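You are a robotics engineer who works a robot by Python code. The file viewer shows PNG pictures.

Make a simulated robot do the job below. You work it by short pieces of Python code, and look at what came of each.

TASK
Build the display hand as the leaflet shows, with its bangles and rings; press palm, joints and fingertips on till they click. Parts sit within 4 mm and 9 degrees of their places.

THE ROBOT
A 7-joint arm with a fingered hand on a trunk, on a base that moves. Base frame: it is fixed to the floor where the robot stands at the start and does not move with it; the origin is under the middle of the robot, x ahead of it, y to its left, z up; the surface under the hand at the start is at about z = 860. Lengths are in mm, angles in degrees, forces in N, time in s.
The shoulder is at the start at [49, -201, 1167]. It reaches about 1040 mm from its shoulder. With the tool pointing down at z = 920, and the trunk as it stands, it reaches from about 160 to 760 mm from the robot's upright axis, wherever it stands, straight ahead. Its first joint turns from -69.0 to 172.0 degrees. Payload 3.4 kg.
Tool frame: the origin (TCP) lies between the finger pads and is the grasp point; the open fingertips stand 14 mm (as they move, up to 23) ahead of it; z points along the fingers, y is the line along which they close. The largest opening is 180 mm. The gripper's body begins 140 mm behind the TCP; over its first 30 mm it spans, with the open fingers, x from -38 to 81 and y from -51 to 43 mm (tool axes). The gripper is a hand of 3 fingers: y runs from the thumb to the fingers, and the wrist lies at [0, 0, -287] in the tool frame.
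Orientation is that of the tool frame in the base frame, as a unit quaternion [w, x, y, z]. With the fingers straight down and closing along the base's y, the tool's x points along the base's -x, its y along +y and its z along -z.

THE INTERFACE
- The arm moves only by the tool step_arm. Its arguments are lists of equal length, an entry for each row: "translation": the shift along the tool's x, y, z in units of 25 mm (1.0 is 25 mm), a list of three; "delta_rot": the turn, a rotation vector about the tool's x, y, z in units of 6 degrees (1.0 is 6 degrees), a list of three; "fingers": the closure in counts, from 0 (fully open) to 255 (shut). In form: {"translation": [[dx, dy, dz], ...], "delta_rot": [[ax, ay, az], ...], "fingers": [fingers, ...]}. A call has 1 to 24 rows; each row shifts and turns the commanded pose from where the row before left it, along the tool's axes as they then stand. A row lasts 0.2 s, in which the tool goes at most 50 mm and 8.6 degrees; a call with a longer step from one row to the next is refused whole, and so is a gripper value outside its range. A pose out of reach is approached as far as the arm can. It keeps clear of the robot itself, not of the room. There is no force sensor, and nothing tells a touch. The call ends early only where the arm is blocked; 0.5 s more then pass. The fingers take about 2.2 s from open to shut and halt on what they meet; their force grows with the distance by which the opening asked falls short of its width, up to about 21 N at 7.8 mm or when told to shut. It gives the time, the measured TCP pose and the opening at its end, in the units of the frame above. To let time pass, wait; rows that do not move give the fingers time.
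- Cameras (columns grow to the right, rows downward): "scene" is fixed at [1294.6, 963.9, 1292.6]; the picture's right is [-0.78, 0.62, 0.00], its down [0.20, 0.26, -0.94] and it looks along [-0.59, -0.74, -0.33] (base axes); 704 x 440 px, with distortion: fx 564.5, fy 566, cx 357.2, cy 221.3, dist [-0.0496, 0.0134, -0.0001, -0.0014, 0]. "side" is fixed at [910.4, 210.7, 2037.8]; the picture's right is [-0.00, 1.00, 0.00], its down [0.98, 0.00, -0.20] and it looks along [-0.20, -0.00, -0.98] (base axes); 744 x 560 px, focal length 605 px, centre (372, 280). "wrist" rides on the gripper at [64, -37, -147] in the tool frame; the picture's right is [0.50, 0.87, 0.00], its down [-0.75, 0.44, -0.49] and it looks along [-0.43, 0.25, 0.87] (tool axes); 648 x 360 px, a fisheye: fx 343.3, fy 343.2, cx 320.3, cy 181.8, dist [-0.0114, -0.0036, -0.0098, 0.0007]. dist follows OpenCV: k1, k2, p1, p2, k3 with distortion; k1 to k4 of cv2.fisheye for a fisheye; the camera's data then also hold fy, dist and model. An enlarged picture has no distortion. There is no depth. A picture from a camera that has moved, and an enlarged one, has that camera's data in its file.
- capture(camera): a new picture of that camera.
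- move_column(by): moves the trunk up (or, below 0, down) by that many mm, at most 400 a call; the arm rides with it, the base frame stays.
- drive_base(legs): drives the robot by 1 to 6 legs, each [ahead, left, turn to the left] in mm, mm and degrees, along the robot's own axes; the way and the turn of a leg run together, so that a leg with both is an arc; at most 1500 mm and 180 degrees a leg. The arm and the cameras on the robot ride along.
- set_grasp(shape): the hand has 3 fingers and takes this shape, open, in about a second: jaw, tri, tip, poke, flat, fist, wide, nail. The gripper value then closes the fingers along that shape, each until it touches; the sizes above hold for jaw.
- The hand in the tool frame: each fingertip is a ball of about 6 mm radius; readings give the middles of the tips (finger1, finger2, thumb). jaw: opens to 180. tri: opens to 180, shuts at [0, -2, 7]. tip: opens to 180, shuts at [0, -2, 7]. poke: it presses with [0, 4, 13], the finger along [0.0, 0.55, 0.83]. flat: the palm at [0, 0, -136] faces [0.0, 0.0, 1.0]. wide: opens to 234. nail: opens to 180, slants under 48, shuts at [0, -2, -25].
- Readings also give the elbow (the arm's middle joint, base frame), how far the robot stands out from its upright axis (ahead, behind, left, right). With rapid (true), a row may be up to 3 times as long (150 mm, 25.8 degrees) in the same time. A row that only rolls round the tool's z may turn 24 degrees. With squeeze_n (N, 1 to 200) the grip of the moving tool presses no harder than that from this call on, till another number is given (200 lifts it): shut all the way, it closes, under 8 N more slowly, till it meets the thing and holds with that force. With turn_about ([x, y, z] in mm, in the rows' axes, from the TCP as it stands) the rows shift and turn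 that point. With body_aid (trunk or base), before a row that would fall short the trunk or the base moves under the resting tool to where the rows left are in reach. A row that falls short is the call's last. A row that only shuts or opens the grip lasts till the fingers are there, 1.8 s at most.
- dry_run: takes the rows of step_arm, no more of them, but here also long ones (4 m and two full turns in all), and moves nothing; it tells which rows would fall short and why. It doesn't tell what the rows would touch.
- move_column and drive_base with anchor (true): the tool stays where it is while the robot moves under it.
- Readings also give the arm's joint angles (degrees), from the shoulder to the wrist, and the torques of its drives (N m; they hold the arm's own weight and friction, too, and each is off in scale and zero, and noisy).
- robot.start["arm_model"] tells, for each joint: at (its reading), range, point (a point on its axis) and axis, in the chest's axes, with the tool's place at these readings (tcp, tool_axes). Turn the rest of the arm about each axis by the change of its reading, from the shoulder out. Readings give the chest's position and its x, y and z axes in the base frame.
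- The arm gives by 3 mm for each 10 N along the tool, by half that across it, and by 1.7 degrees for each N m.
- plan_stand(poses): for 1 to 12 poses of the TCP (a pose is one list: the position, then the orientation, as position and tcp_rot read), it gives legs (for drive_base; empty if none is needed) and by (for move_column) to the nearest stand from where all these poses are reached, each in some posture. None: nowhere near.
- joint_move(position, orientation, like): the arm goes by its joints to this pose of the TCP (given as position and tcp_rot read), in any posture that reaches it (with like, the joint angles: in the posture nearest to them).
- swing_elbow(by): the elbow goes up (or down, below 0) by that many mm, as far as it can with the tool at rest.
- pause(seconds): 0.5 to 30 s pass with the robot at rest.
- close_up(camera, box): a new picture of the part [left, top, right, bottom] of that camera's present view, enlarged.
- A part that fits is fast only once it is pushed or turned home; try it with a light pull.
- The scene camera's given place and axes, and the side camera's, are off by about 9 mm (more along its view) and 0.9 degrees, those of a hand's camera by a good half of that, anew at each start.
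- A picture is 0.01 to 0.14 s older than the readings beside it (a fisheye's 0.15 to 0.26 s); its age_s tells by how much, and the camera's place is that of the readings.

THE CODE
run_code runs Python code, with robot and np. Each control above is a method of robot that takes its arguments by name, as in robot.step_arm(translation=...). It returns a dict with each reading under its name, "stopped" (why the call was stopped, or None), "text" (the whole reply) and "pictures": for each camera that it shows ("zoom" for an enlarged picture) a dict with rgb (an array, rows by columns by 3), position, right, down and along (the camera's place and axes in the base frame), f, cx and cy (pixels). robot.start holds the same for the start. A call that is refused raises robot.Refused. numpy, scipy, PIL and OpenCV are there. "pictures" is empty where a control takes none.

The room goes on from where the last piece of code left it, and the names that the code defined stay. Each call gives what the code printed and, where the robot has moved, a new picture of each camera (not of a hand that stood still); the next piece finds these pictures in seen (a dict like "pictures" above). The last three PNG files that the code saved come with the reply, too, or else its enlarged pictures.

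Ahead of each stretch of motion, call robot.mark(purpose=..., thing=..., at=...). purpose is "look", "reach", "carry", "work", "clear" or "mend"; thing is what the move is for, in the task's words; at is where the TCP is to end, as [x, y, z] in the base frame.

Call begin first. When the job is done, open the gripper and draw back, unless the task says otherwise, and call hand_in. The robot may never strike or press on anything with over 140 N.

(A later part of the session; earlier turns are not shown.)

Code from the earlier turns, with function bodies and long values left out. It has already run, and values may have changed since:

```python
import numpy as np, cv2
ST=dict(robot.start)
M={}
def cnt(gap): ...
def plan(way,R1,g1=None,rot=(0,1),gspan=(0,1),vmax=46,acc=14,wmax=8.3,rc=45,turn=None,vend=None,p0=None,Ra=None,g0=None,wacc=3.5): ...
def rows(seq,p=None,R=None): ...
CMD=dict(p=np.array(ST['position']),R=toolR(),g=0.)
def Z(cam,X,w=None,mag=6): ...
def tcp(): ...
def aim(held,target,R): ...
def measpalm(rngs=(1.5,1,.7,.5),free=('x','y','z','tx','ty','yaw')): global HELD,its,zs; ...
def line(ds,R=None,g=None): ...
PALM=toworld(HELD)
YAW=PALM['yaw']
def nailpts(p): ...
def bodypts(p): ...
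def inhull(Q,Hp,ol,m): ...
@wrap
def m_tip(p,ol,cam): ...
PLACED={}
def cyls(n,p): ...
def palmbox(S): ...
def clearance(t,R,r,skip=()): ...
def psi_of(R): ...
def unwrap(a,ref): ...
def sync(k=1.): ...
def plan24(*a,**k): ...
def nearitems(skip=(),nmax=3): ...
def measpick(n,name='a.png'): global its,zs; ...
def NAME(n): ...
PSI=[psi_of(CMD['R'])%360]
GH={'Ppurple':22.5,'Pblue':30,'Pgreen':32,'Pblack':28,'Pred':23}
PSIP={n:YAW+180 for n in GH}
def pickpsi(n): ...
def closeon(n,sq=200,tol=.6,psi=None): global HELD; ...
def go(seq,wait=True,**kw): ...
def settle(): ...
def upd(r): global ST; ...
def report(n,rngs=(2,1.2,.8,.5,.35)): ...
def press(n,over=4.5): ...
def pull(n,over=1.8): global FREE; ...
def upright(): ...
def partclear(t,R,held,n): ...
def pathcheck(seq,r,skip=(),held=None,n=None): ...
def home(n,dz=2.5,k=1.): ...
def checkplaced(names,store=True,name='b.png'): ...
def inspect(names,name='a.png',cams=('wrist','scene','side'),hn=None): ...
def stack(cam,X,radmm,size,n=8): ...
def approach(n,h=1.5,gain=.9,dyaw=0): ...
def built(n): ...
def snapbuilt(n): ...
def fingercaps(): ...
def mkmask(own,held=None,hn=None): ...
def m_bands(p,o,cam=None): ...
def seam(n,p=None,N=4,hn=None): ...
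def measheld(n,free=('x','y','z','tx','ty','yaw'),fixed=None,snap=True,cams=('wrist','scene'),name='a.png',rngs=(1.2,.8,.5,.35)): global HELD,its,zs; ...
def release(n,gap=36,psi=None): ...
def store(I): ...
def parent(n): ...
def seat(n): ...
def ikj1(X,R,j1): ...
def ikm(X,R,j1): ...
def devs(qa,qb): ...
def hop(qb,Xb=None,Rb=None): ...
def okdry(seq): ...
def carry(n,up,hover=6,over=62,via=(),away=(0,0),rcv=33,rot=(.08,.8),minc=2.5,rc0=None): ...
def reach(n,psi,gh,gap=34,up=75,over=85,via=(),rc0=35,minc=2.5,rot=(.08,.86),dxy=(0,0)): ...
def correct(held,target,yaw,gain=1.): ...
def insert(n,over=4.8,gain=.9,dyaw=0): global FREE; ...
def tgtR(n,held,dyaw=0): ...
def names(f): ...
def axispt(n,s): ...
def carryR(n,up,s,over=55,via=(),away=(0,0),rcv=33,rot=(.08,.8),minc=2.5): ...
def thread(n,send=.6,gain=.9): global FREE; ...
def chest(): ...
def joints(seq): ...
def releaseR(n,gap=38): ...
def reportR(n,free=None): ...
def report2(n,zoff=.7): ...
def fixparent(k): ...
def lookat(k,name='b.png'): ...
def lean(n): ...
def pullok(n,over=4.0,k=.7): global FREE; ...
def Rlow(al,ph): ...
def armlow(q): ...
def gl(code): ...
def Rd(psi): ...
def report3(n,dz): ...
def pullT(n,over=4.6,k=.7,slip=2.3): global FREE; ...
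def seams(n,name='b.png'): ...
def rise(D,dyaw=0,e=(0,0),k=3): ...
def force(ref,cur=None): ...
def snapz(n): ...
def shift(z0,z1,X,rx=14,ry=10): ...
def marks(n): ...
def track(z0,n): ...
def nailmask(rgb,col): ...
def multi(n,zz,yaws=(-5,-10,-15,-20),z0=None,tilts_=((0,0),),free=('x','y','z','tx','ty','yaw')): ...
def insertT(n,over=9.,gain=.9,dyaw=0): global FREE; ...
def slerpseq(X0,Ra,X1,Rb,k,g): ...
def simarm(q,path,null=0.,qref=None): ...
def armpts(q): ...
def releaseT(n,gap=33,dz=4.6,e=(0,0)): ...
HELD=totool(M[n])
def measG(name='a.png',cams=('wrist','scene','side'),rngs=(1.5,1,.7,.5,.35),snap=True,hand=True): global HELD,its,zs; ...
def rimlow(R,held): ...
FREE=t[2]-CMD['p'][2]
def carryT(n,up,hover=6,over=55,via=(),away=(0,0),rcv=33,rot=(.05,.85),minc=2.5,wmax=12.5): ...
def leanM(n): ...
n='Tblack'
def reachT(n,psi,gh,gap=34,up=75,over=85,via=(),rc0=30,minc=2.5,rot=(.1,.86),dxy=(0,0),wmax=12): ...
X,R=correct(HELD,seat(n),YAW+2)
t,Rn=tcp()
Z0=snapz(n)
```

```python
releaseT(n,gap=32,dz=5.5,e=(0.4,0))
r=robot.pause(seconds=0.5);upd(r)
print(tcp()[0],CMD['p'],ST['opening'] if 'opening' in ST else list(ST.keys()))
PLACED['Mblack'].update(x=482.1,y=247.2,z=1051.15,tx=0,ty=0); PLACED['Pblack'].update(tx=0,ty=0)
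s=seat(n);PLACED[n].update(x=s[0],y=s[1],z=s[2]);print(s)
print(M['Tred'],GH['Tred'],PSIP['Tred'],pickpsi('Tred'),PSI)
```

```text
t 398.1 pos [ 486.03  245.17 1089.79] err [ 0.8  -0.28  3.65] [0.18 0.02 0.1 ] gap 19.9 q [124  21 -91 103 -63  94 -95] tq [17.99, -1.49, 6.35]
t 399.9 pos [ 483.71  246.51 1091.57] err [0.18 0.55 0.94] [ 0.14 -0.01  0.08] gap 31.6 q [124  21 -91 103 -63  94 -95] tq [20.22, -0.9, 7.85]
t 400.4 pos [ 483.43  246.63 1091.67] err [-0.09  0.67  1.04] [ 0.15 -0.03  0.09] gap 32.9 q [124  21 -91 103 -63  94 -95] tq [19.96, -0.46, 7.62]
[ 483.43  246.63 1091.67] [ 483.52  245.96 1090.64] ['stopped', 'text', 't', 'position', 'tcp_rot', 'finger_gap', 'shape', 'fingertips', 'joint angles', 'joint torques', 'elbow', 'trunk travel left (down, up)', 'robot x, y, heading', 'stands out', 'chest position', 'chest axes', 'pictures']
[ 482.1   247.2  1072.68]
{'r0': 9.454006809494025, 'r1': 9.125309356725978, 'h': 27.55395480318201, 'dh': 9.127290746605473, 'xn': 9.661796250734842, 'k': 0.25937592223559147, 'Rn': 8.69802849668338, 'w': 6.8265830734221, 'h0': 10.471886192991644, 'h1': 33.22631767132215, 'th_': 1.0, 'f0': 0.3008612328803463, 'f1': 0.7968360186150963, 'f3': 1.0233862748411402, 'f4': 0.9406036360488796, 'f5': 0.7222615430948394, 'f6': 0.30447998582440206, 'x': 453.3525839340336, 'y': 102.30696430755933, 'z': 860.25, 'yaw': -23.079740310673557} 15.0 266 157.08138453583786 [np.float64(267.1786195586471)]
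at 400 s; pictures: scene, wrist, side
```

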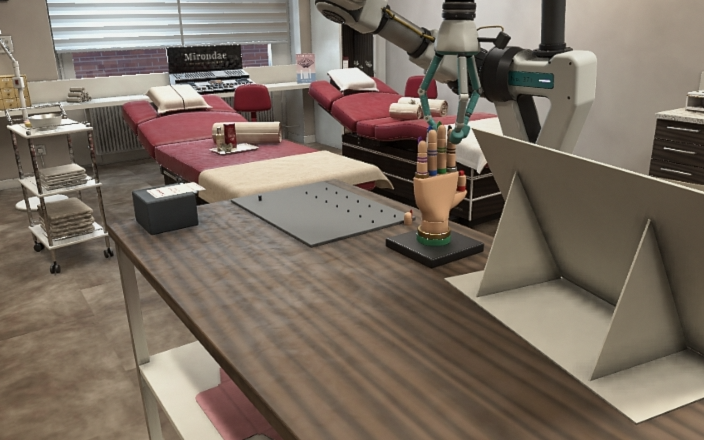

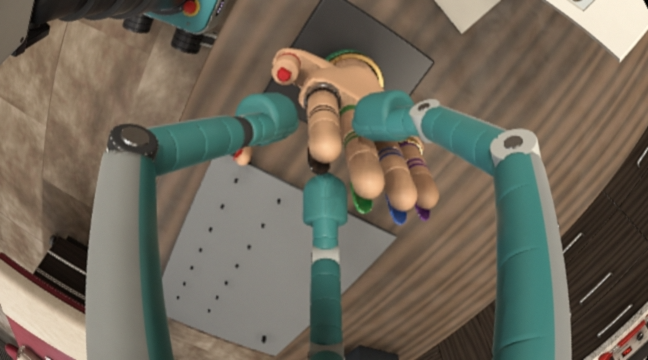

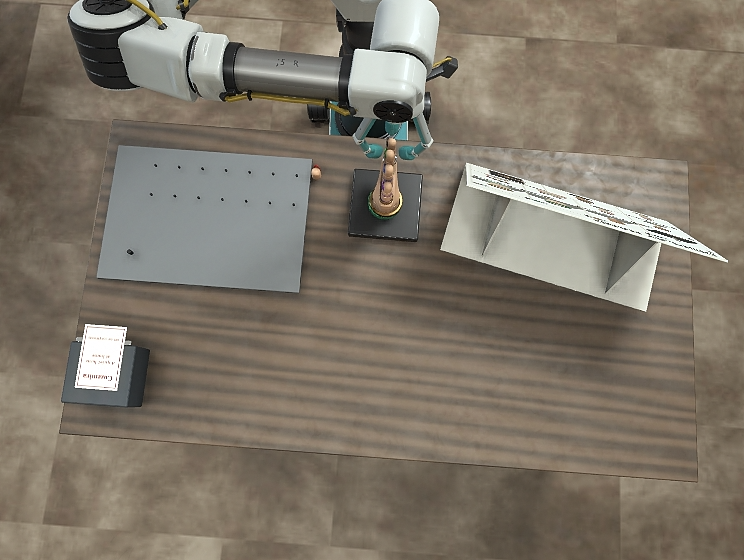

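```python
n='Tred'
p=M[n];X=np.array([p['x'],p['y'],p['z']+GH[n]-.8+7]);psi=pickpsi(n);R=Rd(psi)
for up,over,via in [(65,130,[]),(65,150,[]),(60,130,[np.array([462,150,1120.])])]:
    seq=plan([CMD['p']+[0,0,up]]+list(via)+[X+[0,0,over],X],R,cnt(34),rot=(.1,.86),gspan=(.15,.7),rc=[30]+[60]*len(via)+[over-36],vend=6,turn=psi-PSI[0],wmax=12,wacc=4.5)
    print(up,over,len(seq),np.linalg.norm(rows(seq)['delta_rot'],axis=1).max()*6);pathcheck(seq,None)
```

```text
65 130 18 11.88227474004762
path clearance {'Mblack': (10.5, 12.2), 'Mgreen': (8.7, 7.2), 'Tgreen': (6.3, -3.5), 'Tblack': (6.1, 7.8), 'Tblue': (23.2, 14.4), 'Tred': (7.5, 9.2)} (99, None)
65 150 18 11.906938178706195
path clearance {'Mblack': (10.5, 12.2), 'Mgreen': (8.7, 7.2), 'Tgreen': (8.1, -0.7), 'Tblack': (6.1, 7.8), 'Tred': (7.5, 9.2)} (99, None)
60 130 18 11.986771157446523
path clearance {'Mblack': (10.5, 12.2), 'Mgreen': (8.8, 7.2), 'Tgreen': (8.1, 6.4), 'Tblack': (6.1, 7.8), 'Tred': (7.5, 9.2)} (99, None)
at 400 s; pictures: none, as the robot has not moved
```

```python
reachT(n,pickpsi(n),GH[n]-.8,gap=34,up=62,over=130,via=[np.array([462,150,1120.])])
measpick(n)
```

```text
rows 19 turn -110 11.369299570046884
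path clearance {'Mblack': (10.4, 12.1), 'Mgreen': (8.6, 7.1), 'Tgreen': (8.1, 6.4), 'Tblack': (6.1, 7.8), 'Tred': (7.5, 9.2)} (99, None)
t 405.2 pos [453.82 101.55 882.83] err [ 0.47 -0.75  1.38] [0.1  0.13 0.22] gap 34.1 q [ 123   41 -121  127  -80   69   11] tq [17.6, -4.62, 6.32]
snap [0.65 0.09 0.  ]
tool [454.04 101.69 882.29] -cmd [ 0.69 -0.62  0.84] [0.1  0.14 0.22] -read [ 0.22  0.13 -0.54  0.    0.01  0.  ]
  Tred {} ['wr 70/76 0.11']
  Tred {'yaw': -23.2} ['wr 68/76 0.11']
part in tool [-0.81 -0.29 22.04] tips [[19.4, 11.8, 7.4], [-19.9, 11.4, 8.1], [0.1, -22.6, 6.6]]
at 405 s; pictures: scene, wrist, side, a.png
```

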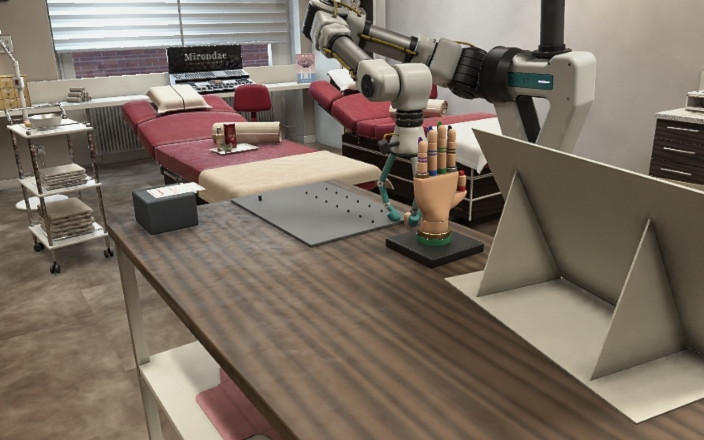

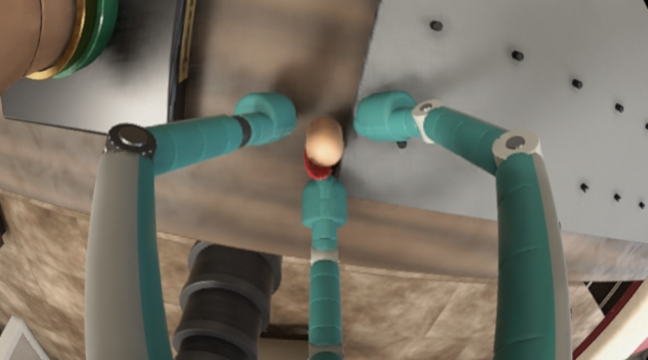

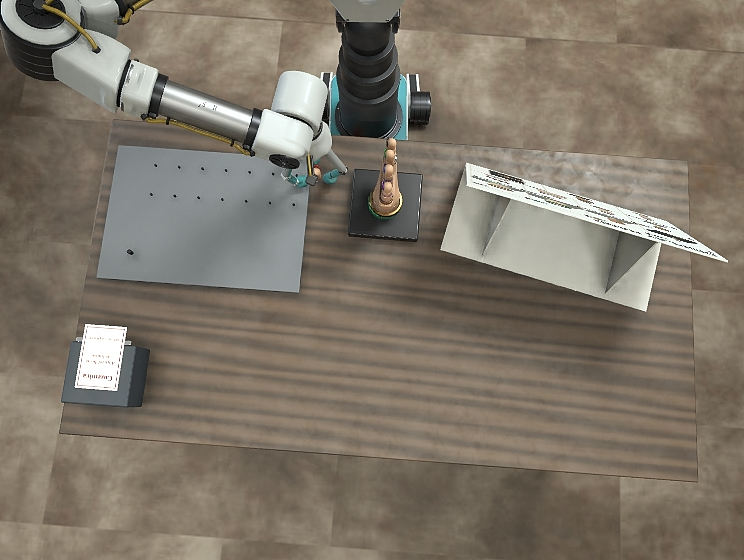

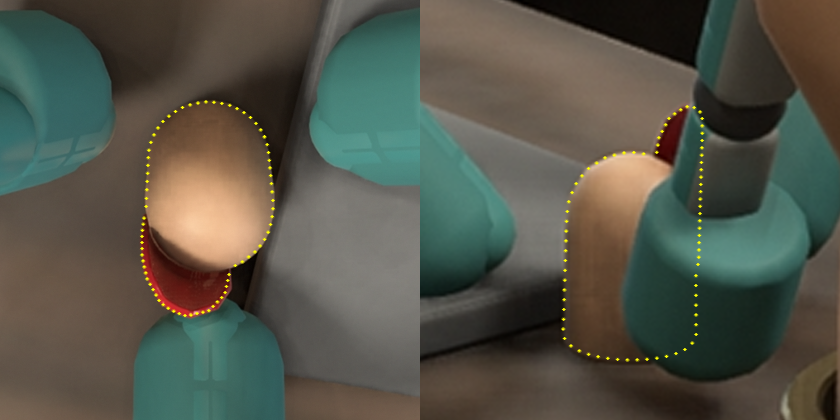

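```python
closeon(n,sq=11)
measheld(n,rngs=(1.6,1.2,.8,.5,.35))
```

```text
shift [-0.58  0.53  0.  ]
t 407.6 pos [454.04 102.58 882.17] err [ 1.27 -0.26  0.72] [0.03 0.03 0.14] gap 22.9 q [ 123   41 -121  127  -80   69   12] tq [17.75, -4.14, 6.69]
[[8.7, 5.1, 5.4], [-10.6, 6.3, 4.9], [0.2, -15.8, 4.7]]
snapheld [-1.7  -2.02  0.  ]
tool-cmd [1.87 0.5  0.69] tool-read [ 0.6   0.75 -0.02] in hand [-1.32 -2.4  21.41  0.43 -0.02  0.18] -0.21 
held [454.34 106.07 860.73   0.39  -0.19 -23.02]
at 408 s; pictures: scene, wrist, side, a.png
```

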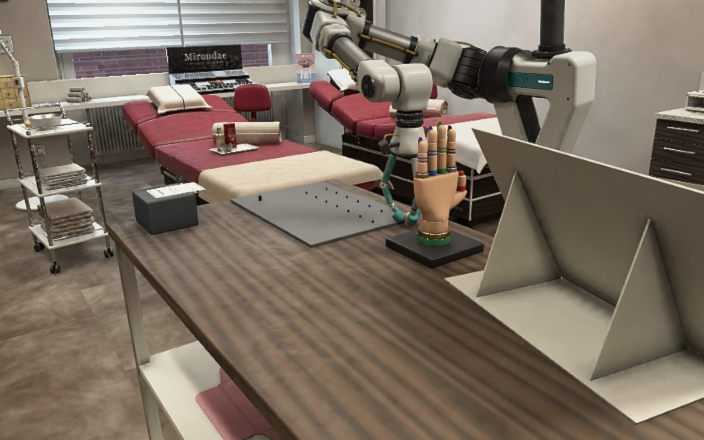

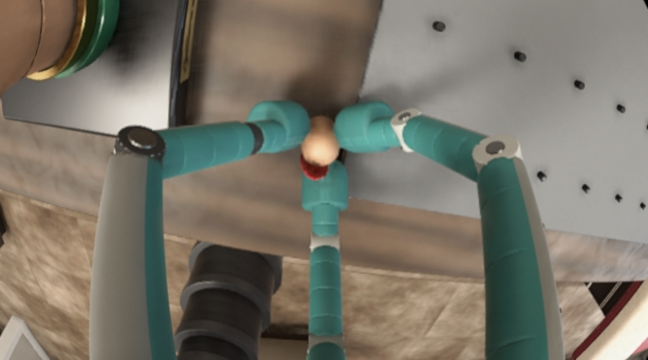

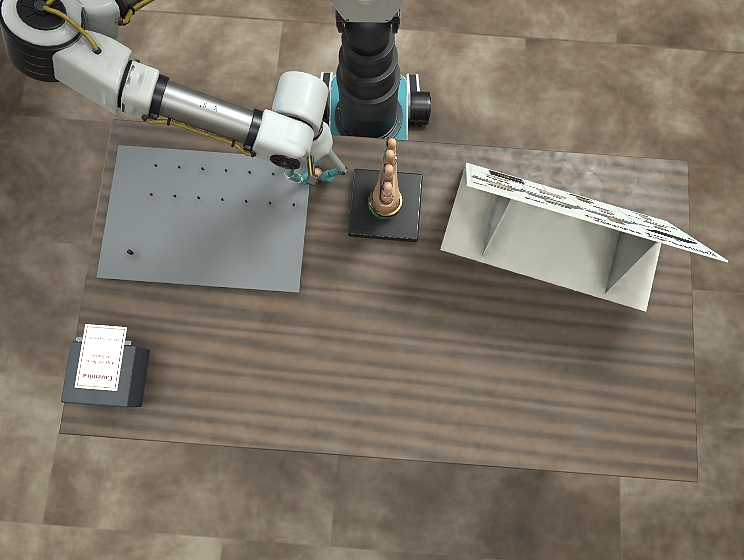

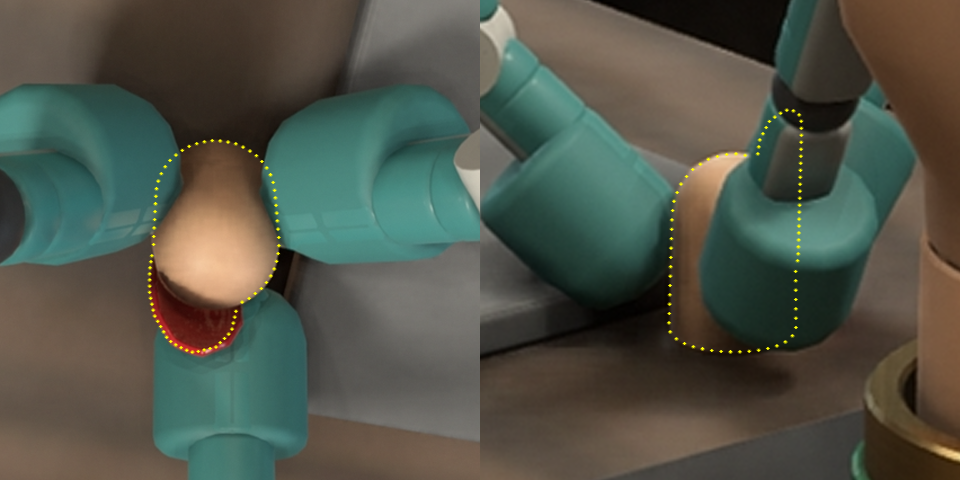

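```python
R=tgtR(n,HELD);print(psi_of(R),seat(n))
for dz in (40,25,15,9,4,0,-3):
    X=aim(HELD,seat(n)+[0,0,dz],R)
    print(dz,X,{k:np.round(v,1).tolist() for k,v in clearance(X,R,HELD['r0']+5,[n]).items()})
tips=np.array(ST['fingertips']);X=aim(HELD,seat(n),R);print(X+tips@R.T)
print(PALM)
z=Z('scene',seat(n)+[10,0,10],60) if False else None
import inspect as _ins
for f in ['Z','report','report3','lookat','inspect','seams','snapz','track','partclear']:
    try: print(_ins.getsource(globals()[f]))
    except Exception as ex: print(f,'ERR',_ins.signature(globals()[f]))
```

```text
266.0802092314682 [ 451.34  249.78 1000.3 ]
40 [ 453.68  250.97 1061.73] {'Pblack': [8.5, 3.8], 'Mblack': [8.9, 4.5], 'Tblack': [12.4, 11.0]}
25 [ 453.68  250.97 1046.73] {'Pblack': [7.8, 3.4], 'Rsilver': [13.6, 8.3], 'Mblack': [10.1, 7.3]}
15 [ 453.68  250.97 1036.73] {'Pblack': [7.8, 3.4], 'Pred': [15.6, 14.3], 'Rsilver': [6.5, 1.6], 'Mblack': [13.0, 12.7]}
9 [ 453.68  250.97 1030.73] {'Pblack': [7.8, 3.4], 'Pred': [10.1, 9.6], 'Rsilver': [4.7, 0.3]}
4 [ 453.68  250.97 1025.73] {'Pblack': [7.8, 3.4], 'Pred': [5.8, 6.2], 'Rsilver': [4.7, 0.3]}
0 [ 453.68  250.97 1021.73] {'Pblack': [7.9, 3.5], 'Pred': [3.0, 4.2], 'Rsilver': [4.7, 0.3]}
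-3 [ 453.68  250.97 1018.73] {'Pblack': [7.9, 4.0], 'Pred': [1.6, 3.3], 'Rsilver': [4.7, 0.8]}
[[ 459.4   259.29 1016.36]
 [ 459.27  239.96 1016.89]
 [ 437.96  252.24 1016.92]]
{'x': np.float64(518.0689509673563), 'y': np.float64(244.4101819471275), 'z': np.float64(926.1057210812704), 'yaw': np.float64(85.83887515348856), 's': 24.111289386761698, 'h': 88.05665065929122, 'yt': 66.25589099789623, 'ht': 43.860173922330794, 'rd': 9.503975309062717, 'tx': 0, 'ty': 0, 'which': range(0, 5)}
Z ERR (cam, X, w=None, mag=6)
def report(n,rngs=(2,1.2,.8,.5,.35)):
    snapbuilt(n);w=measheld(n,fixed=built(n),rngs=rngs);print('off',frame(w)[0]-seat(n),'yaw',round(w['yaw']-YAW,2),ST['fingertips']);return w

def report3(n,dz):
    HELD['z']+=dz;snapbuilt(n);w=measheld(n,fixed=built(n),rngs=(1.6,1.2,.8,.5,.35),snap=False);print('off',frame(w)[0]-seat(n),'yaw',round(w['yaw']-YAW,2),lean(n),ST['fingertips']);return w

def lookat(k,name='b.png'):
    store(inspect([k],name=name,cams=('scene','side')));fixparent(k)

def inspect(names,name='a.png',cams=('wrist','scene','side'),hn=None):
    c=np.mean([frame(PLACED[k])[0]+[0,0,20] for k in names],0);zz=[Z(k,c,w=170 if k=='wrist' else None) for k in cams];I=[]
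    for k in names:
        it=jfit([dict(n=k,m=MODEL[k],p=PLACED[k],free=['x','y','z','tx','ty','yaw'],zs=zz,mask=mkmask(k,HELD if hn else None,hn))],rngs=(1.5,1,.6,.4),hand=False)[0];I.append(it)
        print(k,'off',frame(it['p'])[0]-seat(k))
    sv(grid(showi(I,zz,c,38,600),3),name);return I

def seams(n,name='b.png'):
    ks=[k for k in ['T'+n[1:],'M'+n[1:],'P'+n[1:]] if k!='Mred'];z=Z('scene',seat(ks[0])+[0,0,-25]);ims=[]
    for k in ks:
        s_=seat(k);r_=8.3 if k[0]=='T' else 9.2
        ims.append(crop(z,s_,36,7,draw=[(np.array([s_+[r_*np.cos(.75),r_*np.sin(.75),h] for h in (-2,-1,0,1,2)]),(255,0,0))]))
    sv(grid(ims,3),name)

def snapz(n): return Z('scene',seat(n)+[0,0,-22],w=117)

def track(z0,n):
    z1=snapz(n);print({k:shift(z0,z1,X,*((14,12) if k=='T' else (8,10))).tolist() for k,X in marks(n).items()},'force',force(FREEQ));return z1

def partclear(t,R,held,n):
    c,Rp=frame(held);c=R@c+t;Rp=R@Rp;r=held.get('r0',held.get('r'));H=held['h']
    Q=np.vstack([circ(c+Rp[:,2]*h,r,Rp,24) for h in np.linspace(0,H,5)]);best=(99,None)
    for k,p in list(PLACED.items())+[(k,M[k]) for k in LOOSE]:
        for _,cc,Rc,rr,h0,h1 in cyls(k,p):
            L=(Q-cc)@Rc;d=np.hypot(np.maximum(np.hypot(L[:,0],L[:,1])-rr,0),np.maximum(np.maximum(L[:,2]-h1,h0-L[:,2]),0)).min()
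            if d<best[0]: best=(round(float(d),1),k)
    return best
at 408 s; pictures: none, as the robot has not moved
```

```python
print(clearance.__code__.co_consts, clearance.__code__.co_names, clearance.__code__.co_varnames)
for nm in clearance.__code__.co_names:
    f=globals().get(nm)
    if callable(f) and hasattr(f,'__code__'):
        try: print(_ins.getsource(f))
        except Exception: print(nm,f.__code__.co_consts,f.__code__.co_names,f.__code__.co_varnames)
R=tgtR(n,HELD);X=aim(HELD,seat(n)+[-1.5,0,15],R);psi=unwrap(psi_of(R),PSIP[n])
for up,via,over,rcv,rot in [(110,[[405,190,1075]],40,25,(.05,.6)),(110,[[400,235,1075]],35,22,(.05,.65)),(110,[[385,160,1050],[400,252,1075]],35,22,(.05,.65)),(120,[[440,170,1140]],105,30,(.05,.7))]:
    via=[np.array(v,float) for v in via]
    seq=plan([CMD['p']+[0,0,up]]+via+[X+[0,0,over],X],R,rot=rot,rc=[up*.6]+[60]*len(via)+[rcv],vend=6,turn=psi-PSI[0],wmax=12.5,wacc=4.5)
    print(len(seq),np.linalg.norm(rows(seq)['delta_rot'],axis=1).max()*6);pathcheck(seq,HELD['r0']+5,[n],HELD,n)
```

```text
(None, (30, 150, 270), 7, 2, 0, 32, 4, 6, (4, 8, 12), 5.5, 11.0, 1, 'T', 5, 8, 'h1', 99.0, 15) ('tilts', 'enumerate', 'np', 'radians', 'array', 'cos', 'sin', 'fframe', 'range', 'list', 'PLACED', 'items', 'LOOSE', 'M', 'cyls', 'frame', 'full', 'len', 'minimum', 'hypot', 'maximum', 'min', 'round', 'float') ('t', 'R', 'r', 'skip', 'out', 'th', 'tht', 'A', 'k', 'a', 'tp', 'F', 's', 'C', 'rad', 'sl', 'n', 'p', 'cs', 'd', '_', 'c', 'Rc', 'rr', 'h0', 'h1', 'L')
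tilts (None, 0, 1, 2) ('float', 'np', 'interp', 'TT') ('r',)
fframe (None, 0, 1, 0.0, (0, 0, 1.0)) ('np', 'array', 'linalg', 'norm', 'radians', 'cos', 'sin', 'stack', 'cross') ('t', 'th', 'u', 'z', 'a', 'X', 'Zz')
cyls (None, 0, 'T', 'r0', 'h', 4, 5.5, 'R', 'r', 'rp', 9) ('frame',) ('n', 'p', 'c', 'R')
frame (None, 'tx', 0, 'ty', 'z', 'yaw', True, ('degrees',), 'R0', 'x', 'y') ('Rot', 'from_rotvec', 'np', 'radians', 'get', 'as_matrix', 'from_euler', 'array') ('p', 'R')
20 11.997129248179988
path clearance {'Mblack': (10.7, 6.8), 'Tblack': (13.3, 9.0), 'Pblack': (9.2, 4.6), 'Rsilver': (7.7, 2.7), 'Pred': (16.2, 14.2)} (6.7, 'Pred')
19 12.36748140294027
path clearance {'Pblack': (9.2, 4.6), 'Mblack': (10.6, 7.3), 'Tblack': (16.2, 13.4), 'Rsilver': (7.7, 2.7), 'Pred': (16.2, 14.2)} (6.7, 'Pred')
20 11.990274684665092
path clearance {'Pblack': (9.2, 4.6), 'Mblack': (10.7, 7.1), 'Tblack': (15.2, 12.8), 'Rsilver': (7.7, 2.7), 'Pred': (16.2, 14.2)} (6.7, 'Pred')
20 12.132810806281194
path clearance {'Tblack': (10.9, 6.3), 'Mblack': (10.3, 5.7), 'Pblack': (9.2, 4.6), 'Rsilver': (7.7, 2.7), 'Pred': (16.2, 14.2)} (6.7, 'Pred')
at 408 s; pictures: none, as the robot has not moved
```

```python
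w=carryT(n,110,hover=6,over=35,via=[np.array([402,228,1075.])],away=(-1.5,-0.5),rcv=22,rot=(.05,.65),minc=2.5)
```

```text
rows 19 psi 266 turn 109
max step 12.339808954407006 32.63555128306858
path clearance {'Mblack': (10.9, 7.6), 'Pblack': (9.4, 4.9), 'Tblack': (15.8, 13.1), 'Rsilver': (7.8, 2.9), 'Pred': (16.1, 14.5)} (6.7, 'Pred')
t 412.3 pos [ 453.67  251.48 1037.6 ] err [1.49 1.01 0.87] [ 0.12 -0.01  0.11] gap 0.1 q [124  21 -96 110 -64  85 -89] tq [19.45, -0.89, 7.57]
snap [-2.28  0.81  0.  ]
snapheld [-0.44 -3.77 -0.03]
tool-cmd [-0.51  1.84  0.85] tool-read [-2.    0.83 -0.02] in hand [-0.39 -5.22 21.26  0.13  0.03 -6.04] -0.23 
held [ 446.6   252.29 1016.28    0.11   -0.36   79.72]
off [-4.74  2.51 15.97] yaw -6.12 [[4.4, 2.4, 8.4], [-4.8, 2.9, 6.8], [0.1, -3.5, 6.5]]
at 413 s; pictures: scene, wrist, side, a.png
```

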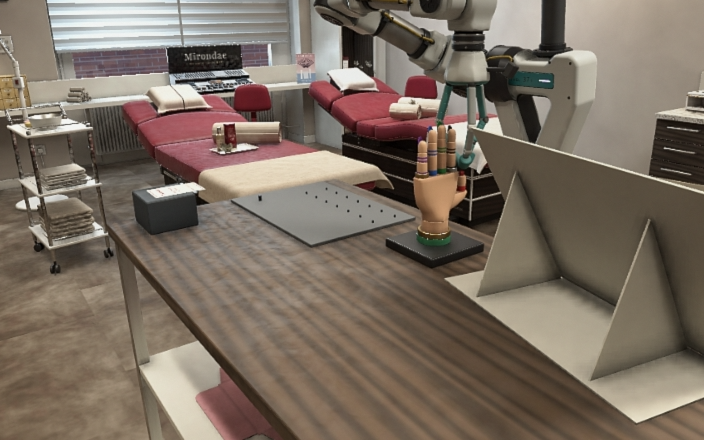

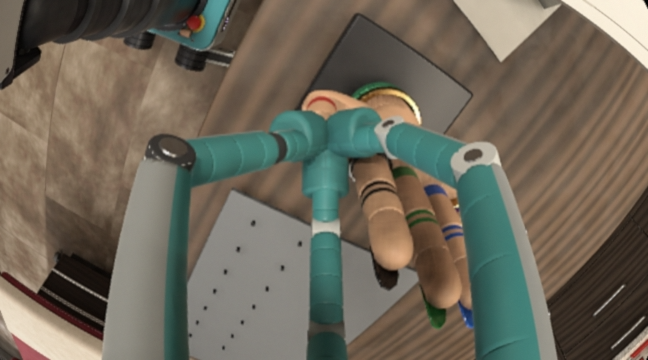

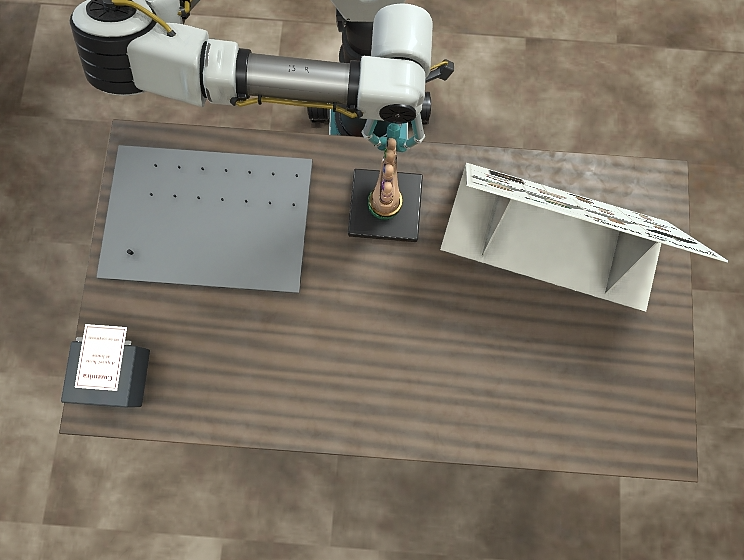

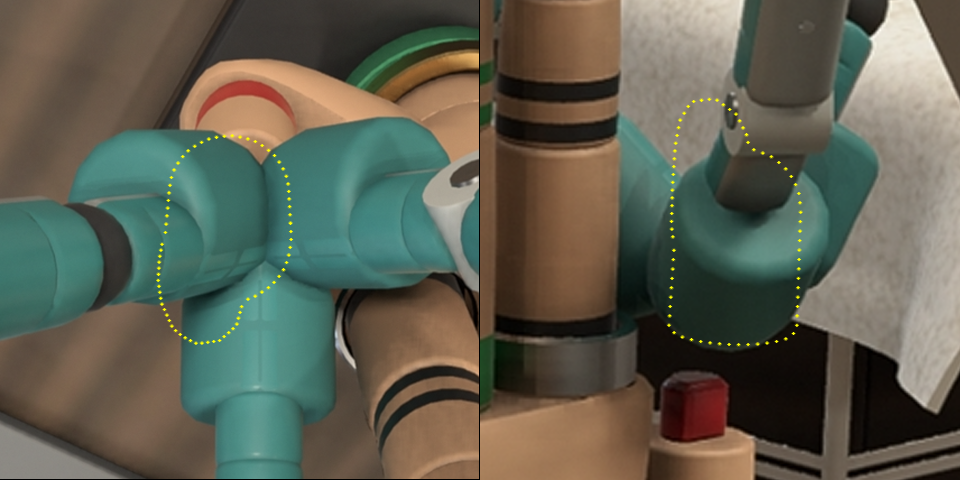

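```python
from PIL import Image
ims=[]
for cam,box in [('wrist',[0,0,324,180]),('wrist',[0,180,324,360]),('side',[280,20,480,170])]:
    r=robot.close_up(camera=cam,box=box);im=r['pictures']['zoom']['rgb'];print(im.shape);ims.append(im)
for i,im in enumerate(ims): Image.fromarray(im).resize((im.shape[1]*2,im.shape[0]*2),Image.LANCZOS).save(f's{i}.png')
print(ST['text'])
```

```text
(648, 648, 3)
(648, 648, 3)
(560, 744, 3)
t: 412.3
position: [452.9, 251.4, 1037.5]
tcp_rot: [0.002, 0.73, 0.683, 0.003]
finger_gap: 0.1
shape: jaw
fingertips: [[4.4, 2.4, 8.4], [-4.8, 2.9, 6.8], [0.1, -3.5, 6.5]]
joint angles: [124.0, 20.7, -96.0, 110.5, -64.0, 85.2, -89.2]
joint torques: [19.45, -0.89, 7.57, -3.77, 0.64, 0.17, -0.01]
elbow: [462.5, -102.2, 1344.4]
trunk travel left (down, up): [-275.0, 268.0]
robot x, y, heading: [88.9, 208.2, -0.1]
stands out: [482.0, 284.0, 254.0, 373.0]
chest position: [123.9, 203.3, 1169.3]
chest axes: [[0.9952, -0.0028, -0.0977], [0.0031, 1.0, 0.0025], [0.0977, -0.0028, 0.9952]]
at 413 s; pictures: s0.png, s1.png, s2.png
```

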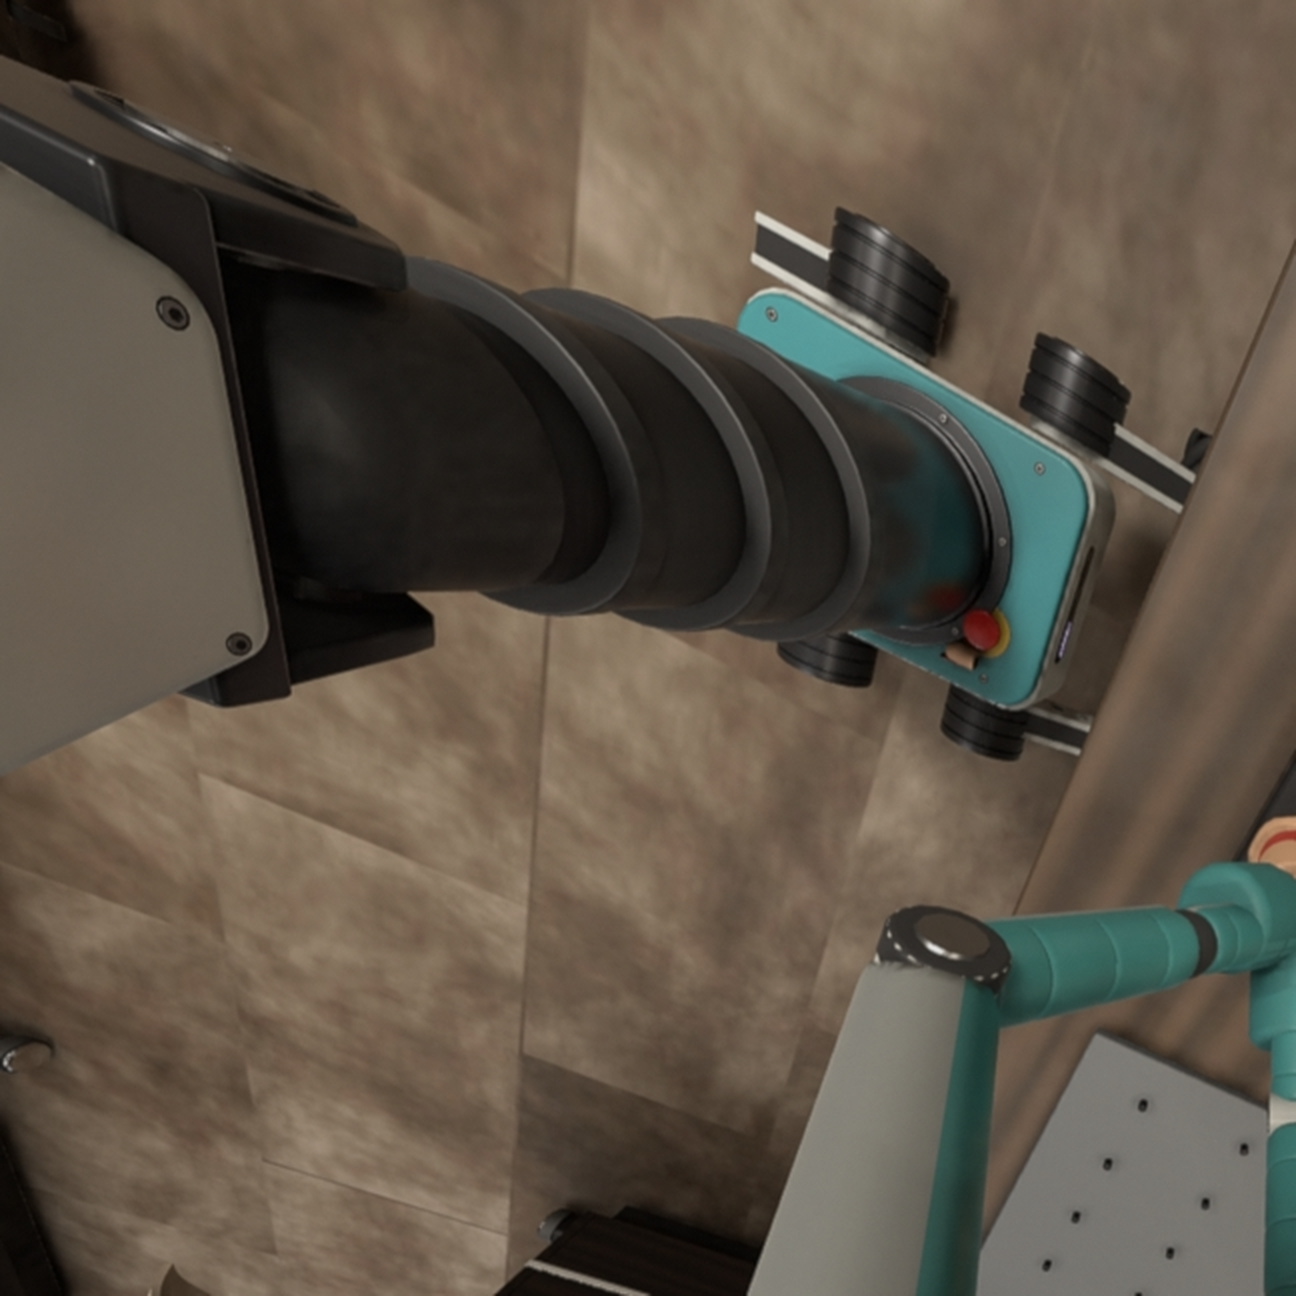

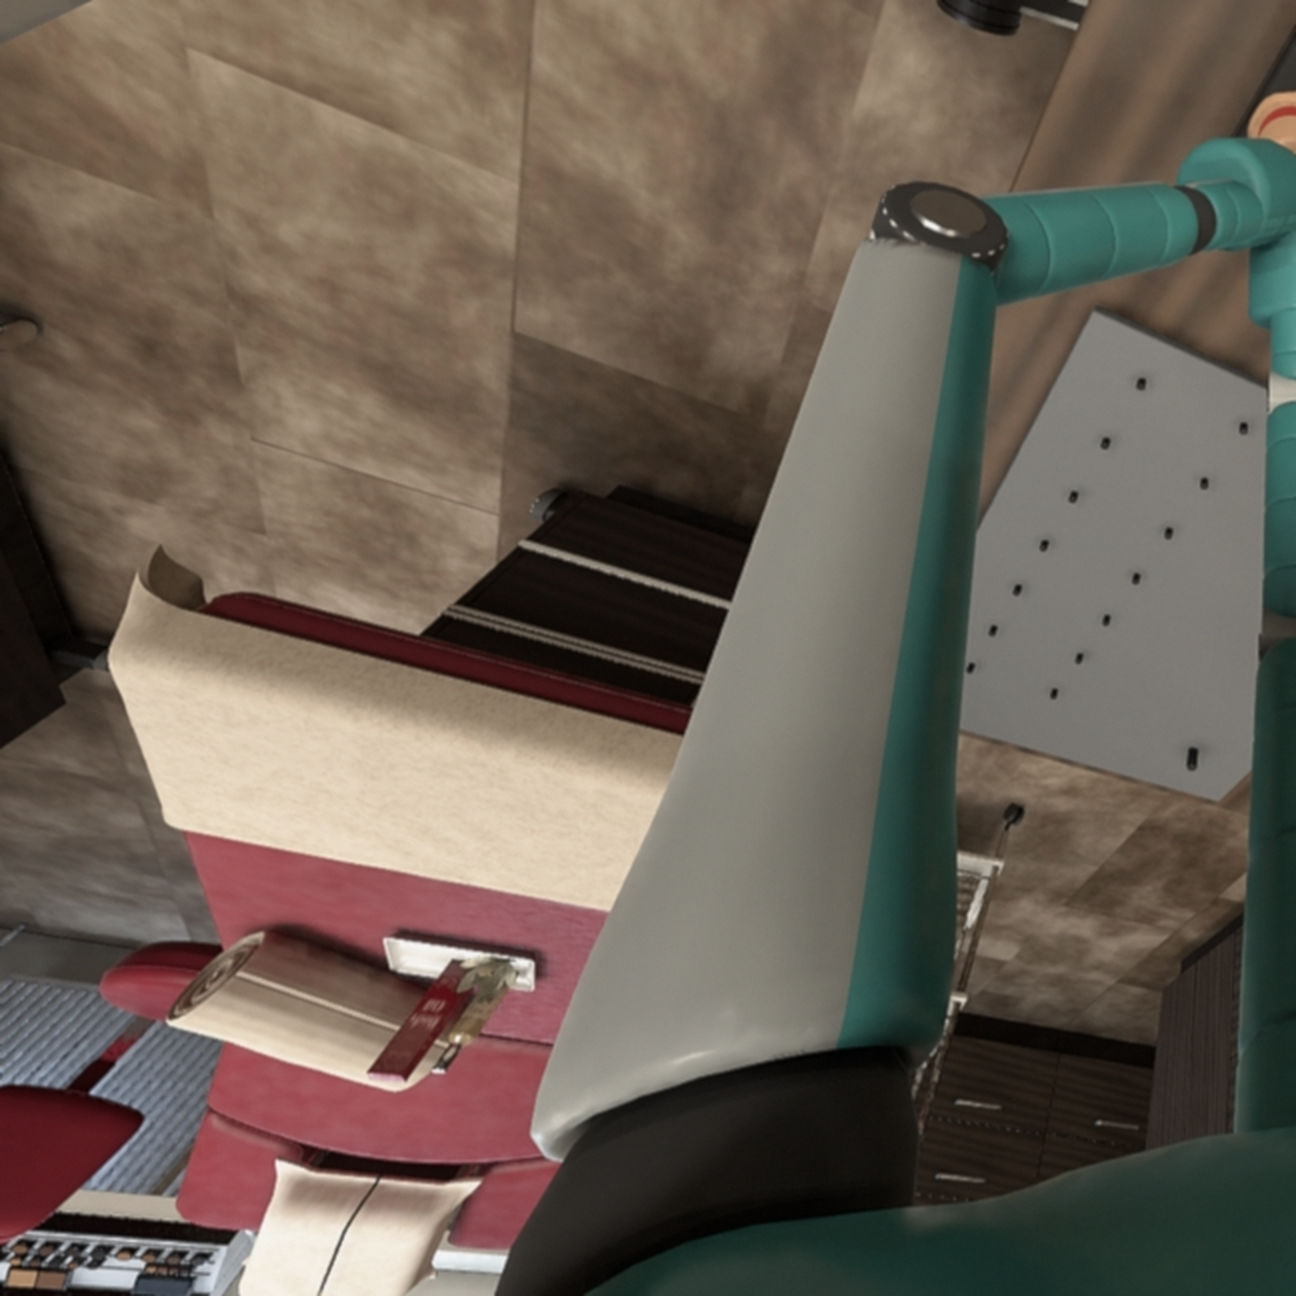

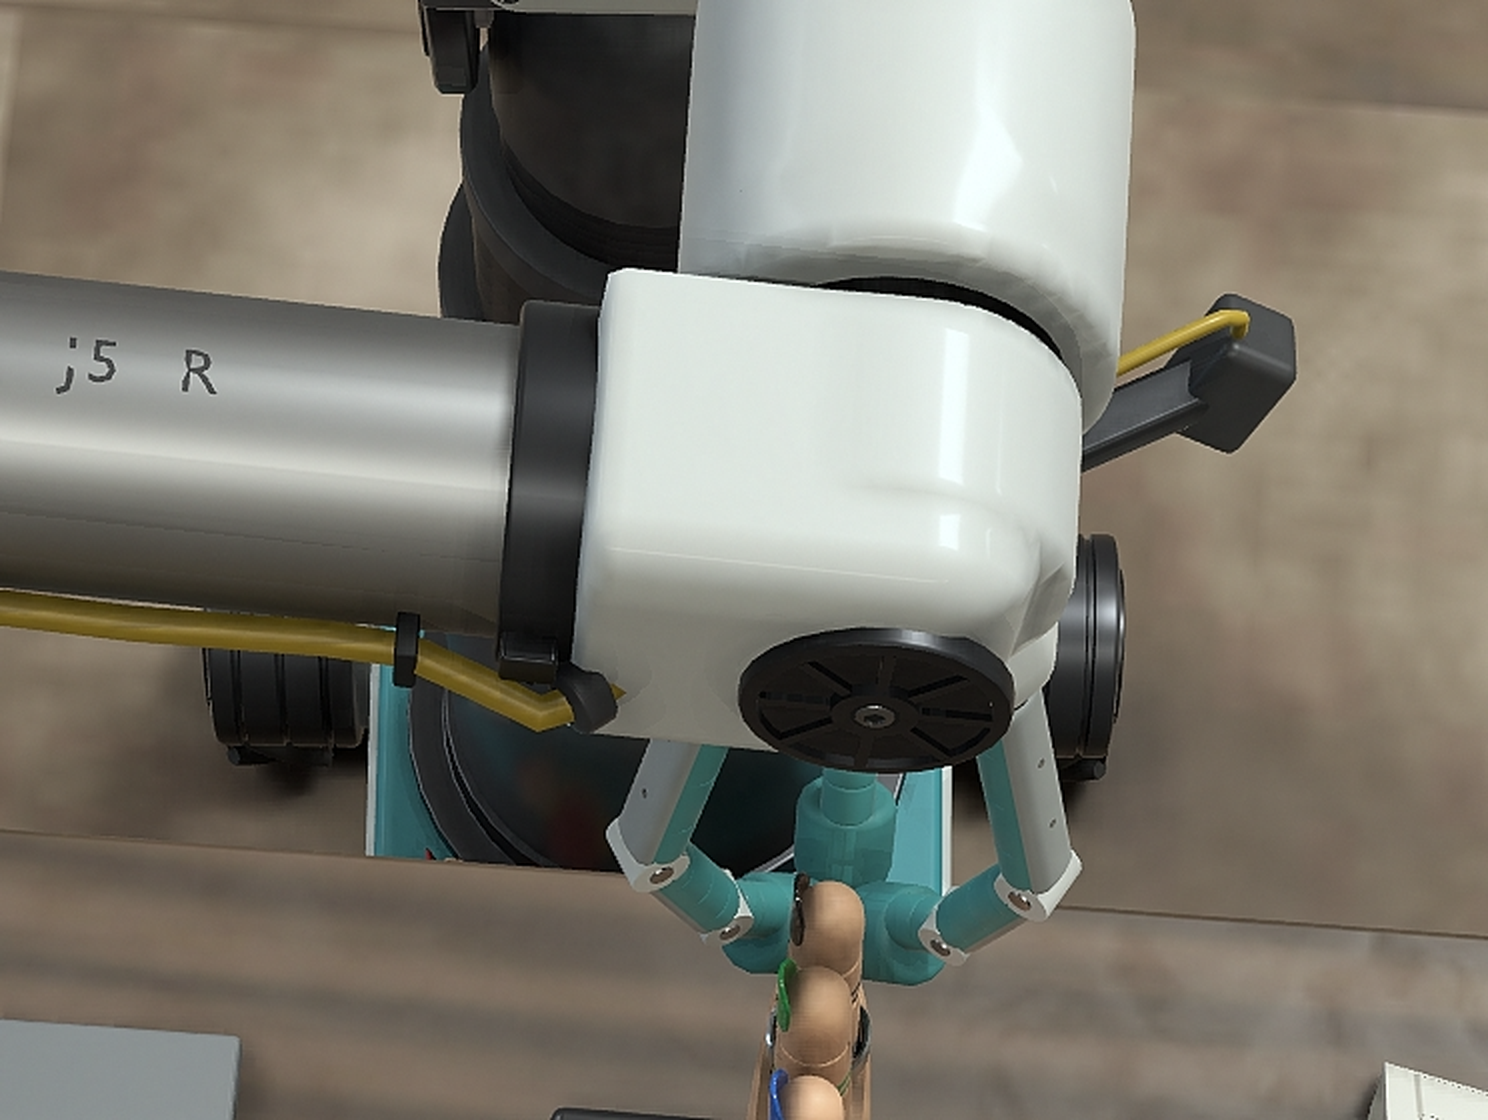

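```python
r0_=robot.capture(camera='wrist');print(r0_['text'][:600])
r=robot.close_up(camera='wrist',box=[165,0,225,50]);zw=r['pictures']['zoom'];print({k:(v if k!='rgb' else v.shape) for k,v in zw.items()})
Image.fromarray(zw['rgb']).resize((zw['rgb'].shape[1]*2,zw['rgb'].shape[0]*2),Image.LANCZOS).save('s0.png')
r=robot.close_up(camera='side',box=[320,115,380,150]);zs_=r['pictures']['zoom'];Image.fromarray(zs_['rgb']).save('s1.png')
print(robot.start['text'])
print(robot.start['arm_model'])
```

```text
taken
{'position': array([ 420.8,  317.8, 1184.5]), 'right': array([0.9 , 0.44, 0.01]), 'down': array([ 0.38, -0.78,  0.49]), 'along': array([ 0.22, -0.44, -0.87]), 'f': 2417.3, 'cx': 1352.0, 'cy': 1604.7, 'age_s': 0.243, 'rgb': (648, 648, 3)}
t: 0.0
position: [442.2, 38.1, 1141.1]
tcp_rot: [-0.001, 0.0, 1.0, 0.002]
finger_gap: 180.0
shape: jaw
fingertips: [[83.1, 48.0, 6.9], [-82.7, 48.1, 7.2], [-0.5, -96.0, 7.1]]
joint angles: [113.6, 17.4, -73.6, 89.3, -71.9, 111.2, 167.9]
joint torques: [22.13, -0.74, 7.66, -2.44, 0.55, 0.21, -0.05]
elbow: [400.8, -286.1, 1294.4]
trunk travel left (down, up): [-275.0, 267.0]
robot x, y, heading: [0.8, 2.0, -0.1]
stands out: [553.0, 256.0, 239.0, 366.0]
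chest position: [33.1, -3.2, 1168.2]
chest axes: [[0.995, 0.0002, -0.0994], [0.0, 1.0, 0.0025], [0.0994, -0.0025, 0.995]]
{'at': [113.6, 17.39, -73.61, 89.34, -71.91, 111.19, 167.85], 'range': [[-66.0, 170.0], [-23.0, 147.0], [-147.0, 147.0], [2.0, 144.0], [-164.0, 164.0], [-115.0, 115.0], [-172.0, 172.0]], 'point': [[15.6, -123.2, 0.6], [15.6, -198.1, 0.8], [116.4, -232.5, 45.3], [356.3, -283.4, 161.2], [402.3, -189.5, 216.2], [376.1, 44.9, 300.4], [381.7, 44.7, 245.7]], 'axis': [[-0.0002, -1.0, 0.0025], [0.4037, -0.0023, -0.9149], [0.873, -0.2981, 0.3859], [-0.4645, -0.2671, 0.8443], [0.1586, 0.9129, 0.3761], [-0.9724, 0.2104, -0.1006], [0.1021, -0.0039, -0.9948]], 'slides': [False, False, False, False, False, False, False], 'tcp': [405.4, 43.8, 14.7], 'tool_axes': [[-0.9948, 0.0, -0.1021], [0.0004, 1.0, -0.0039], [0.1021, -0.0039, -0.9948]]}
at 413 s; pictures: s0.png, s1.png
```

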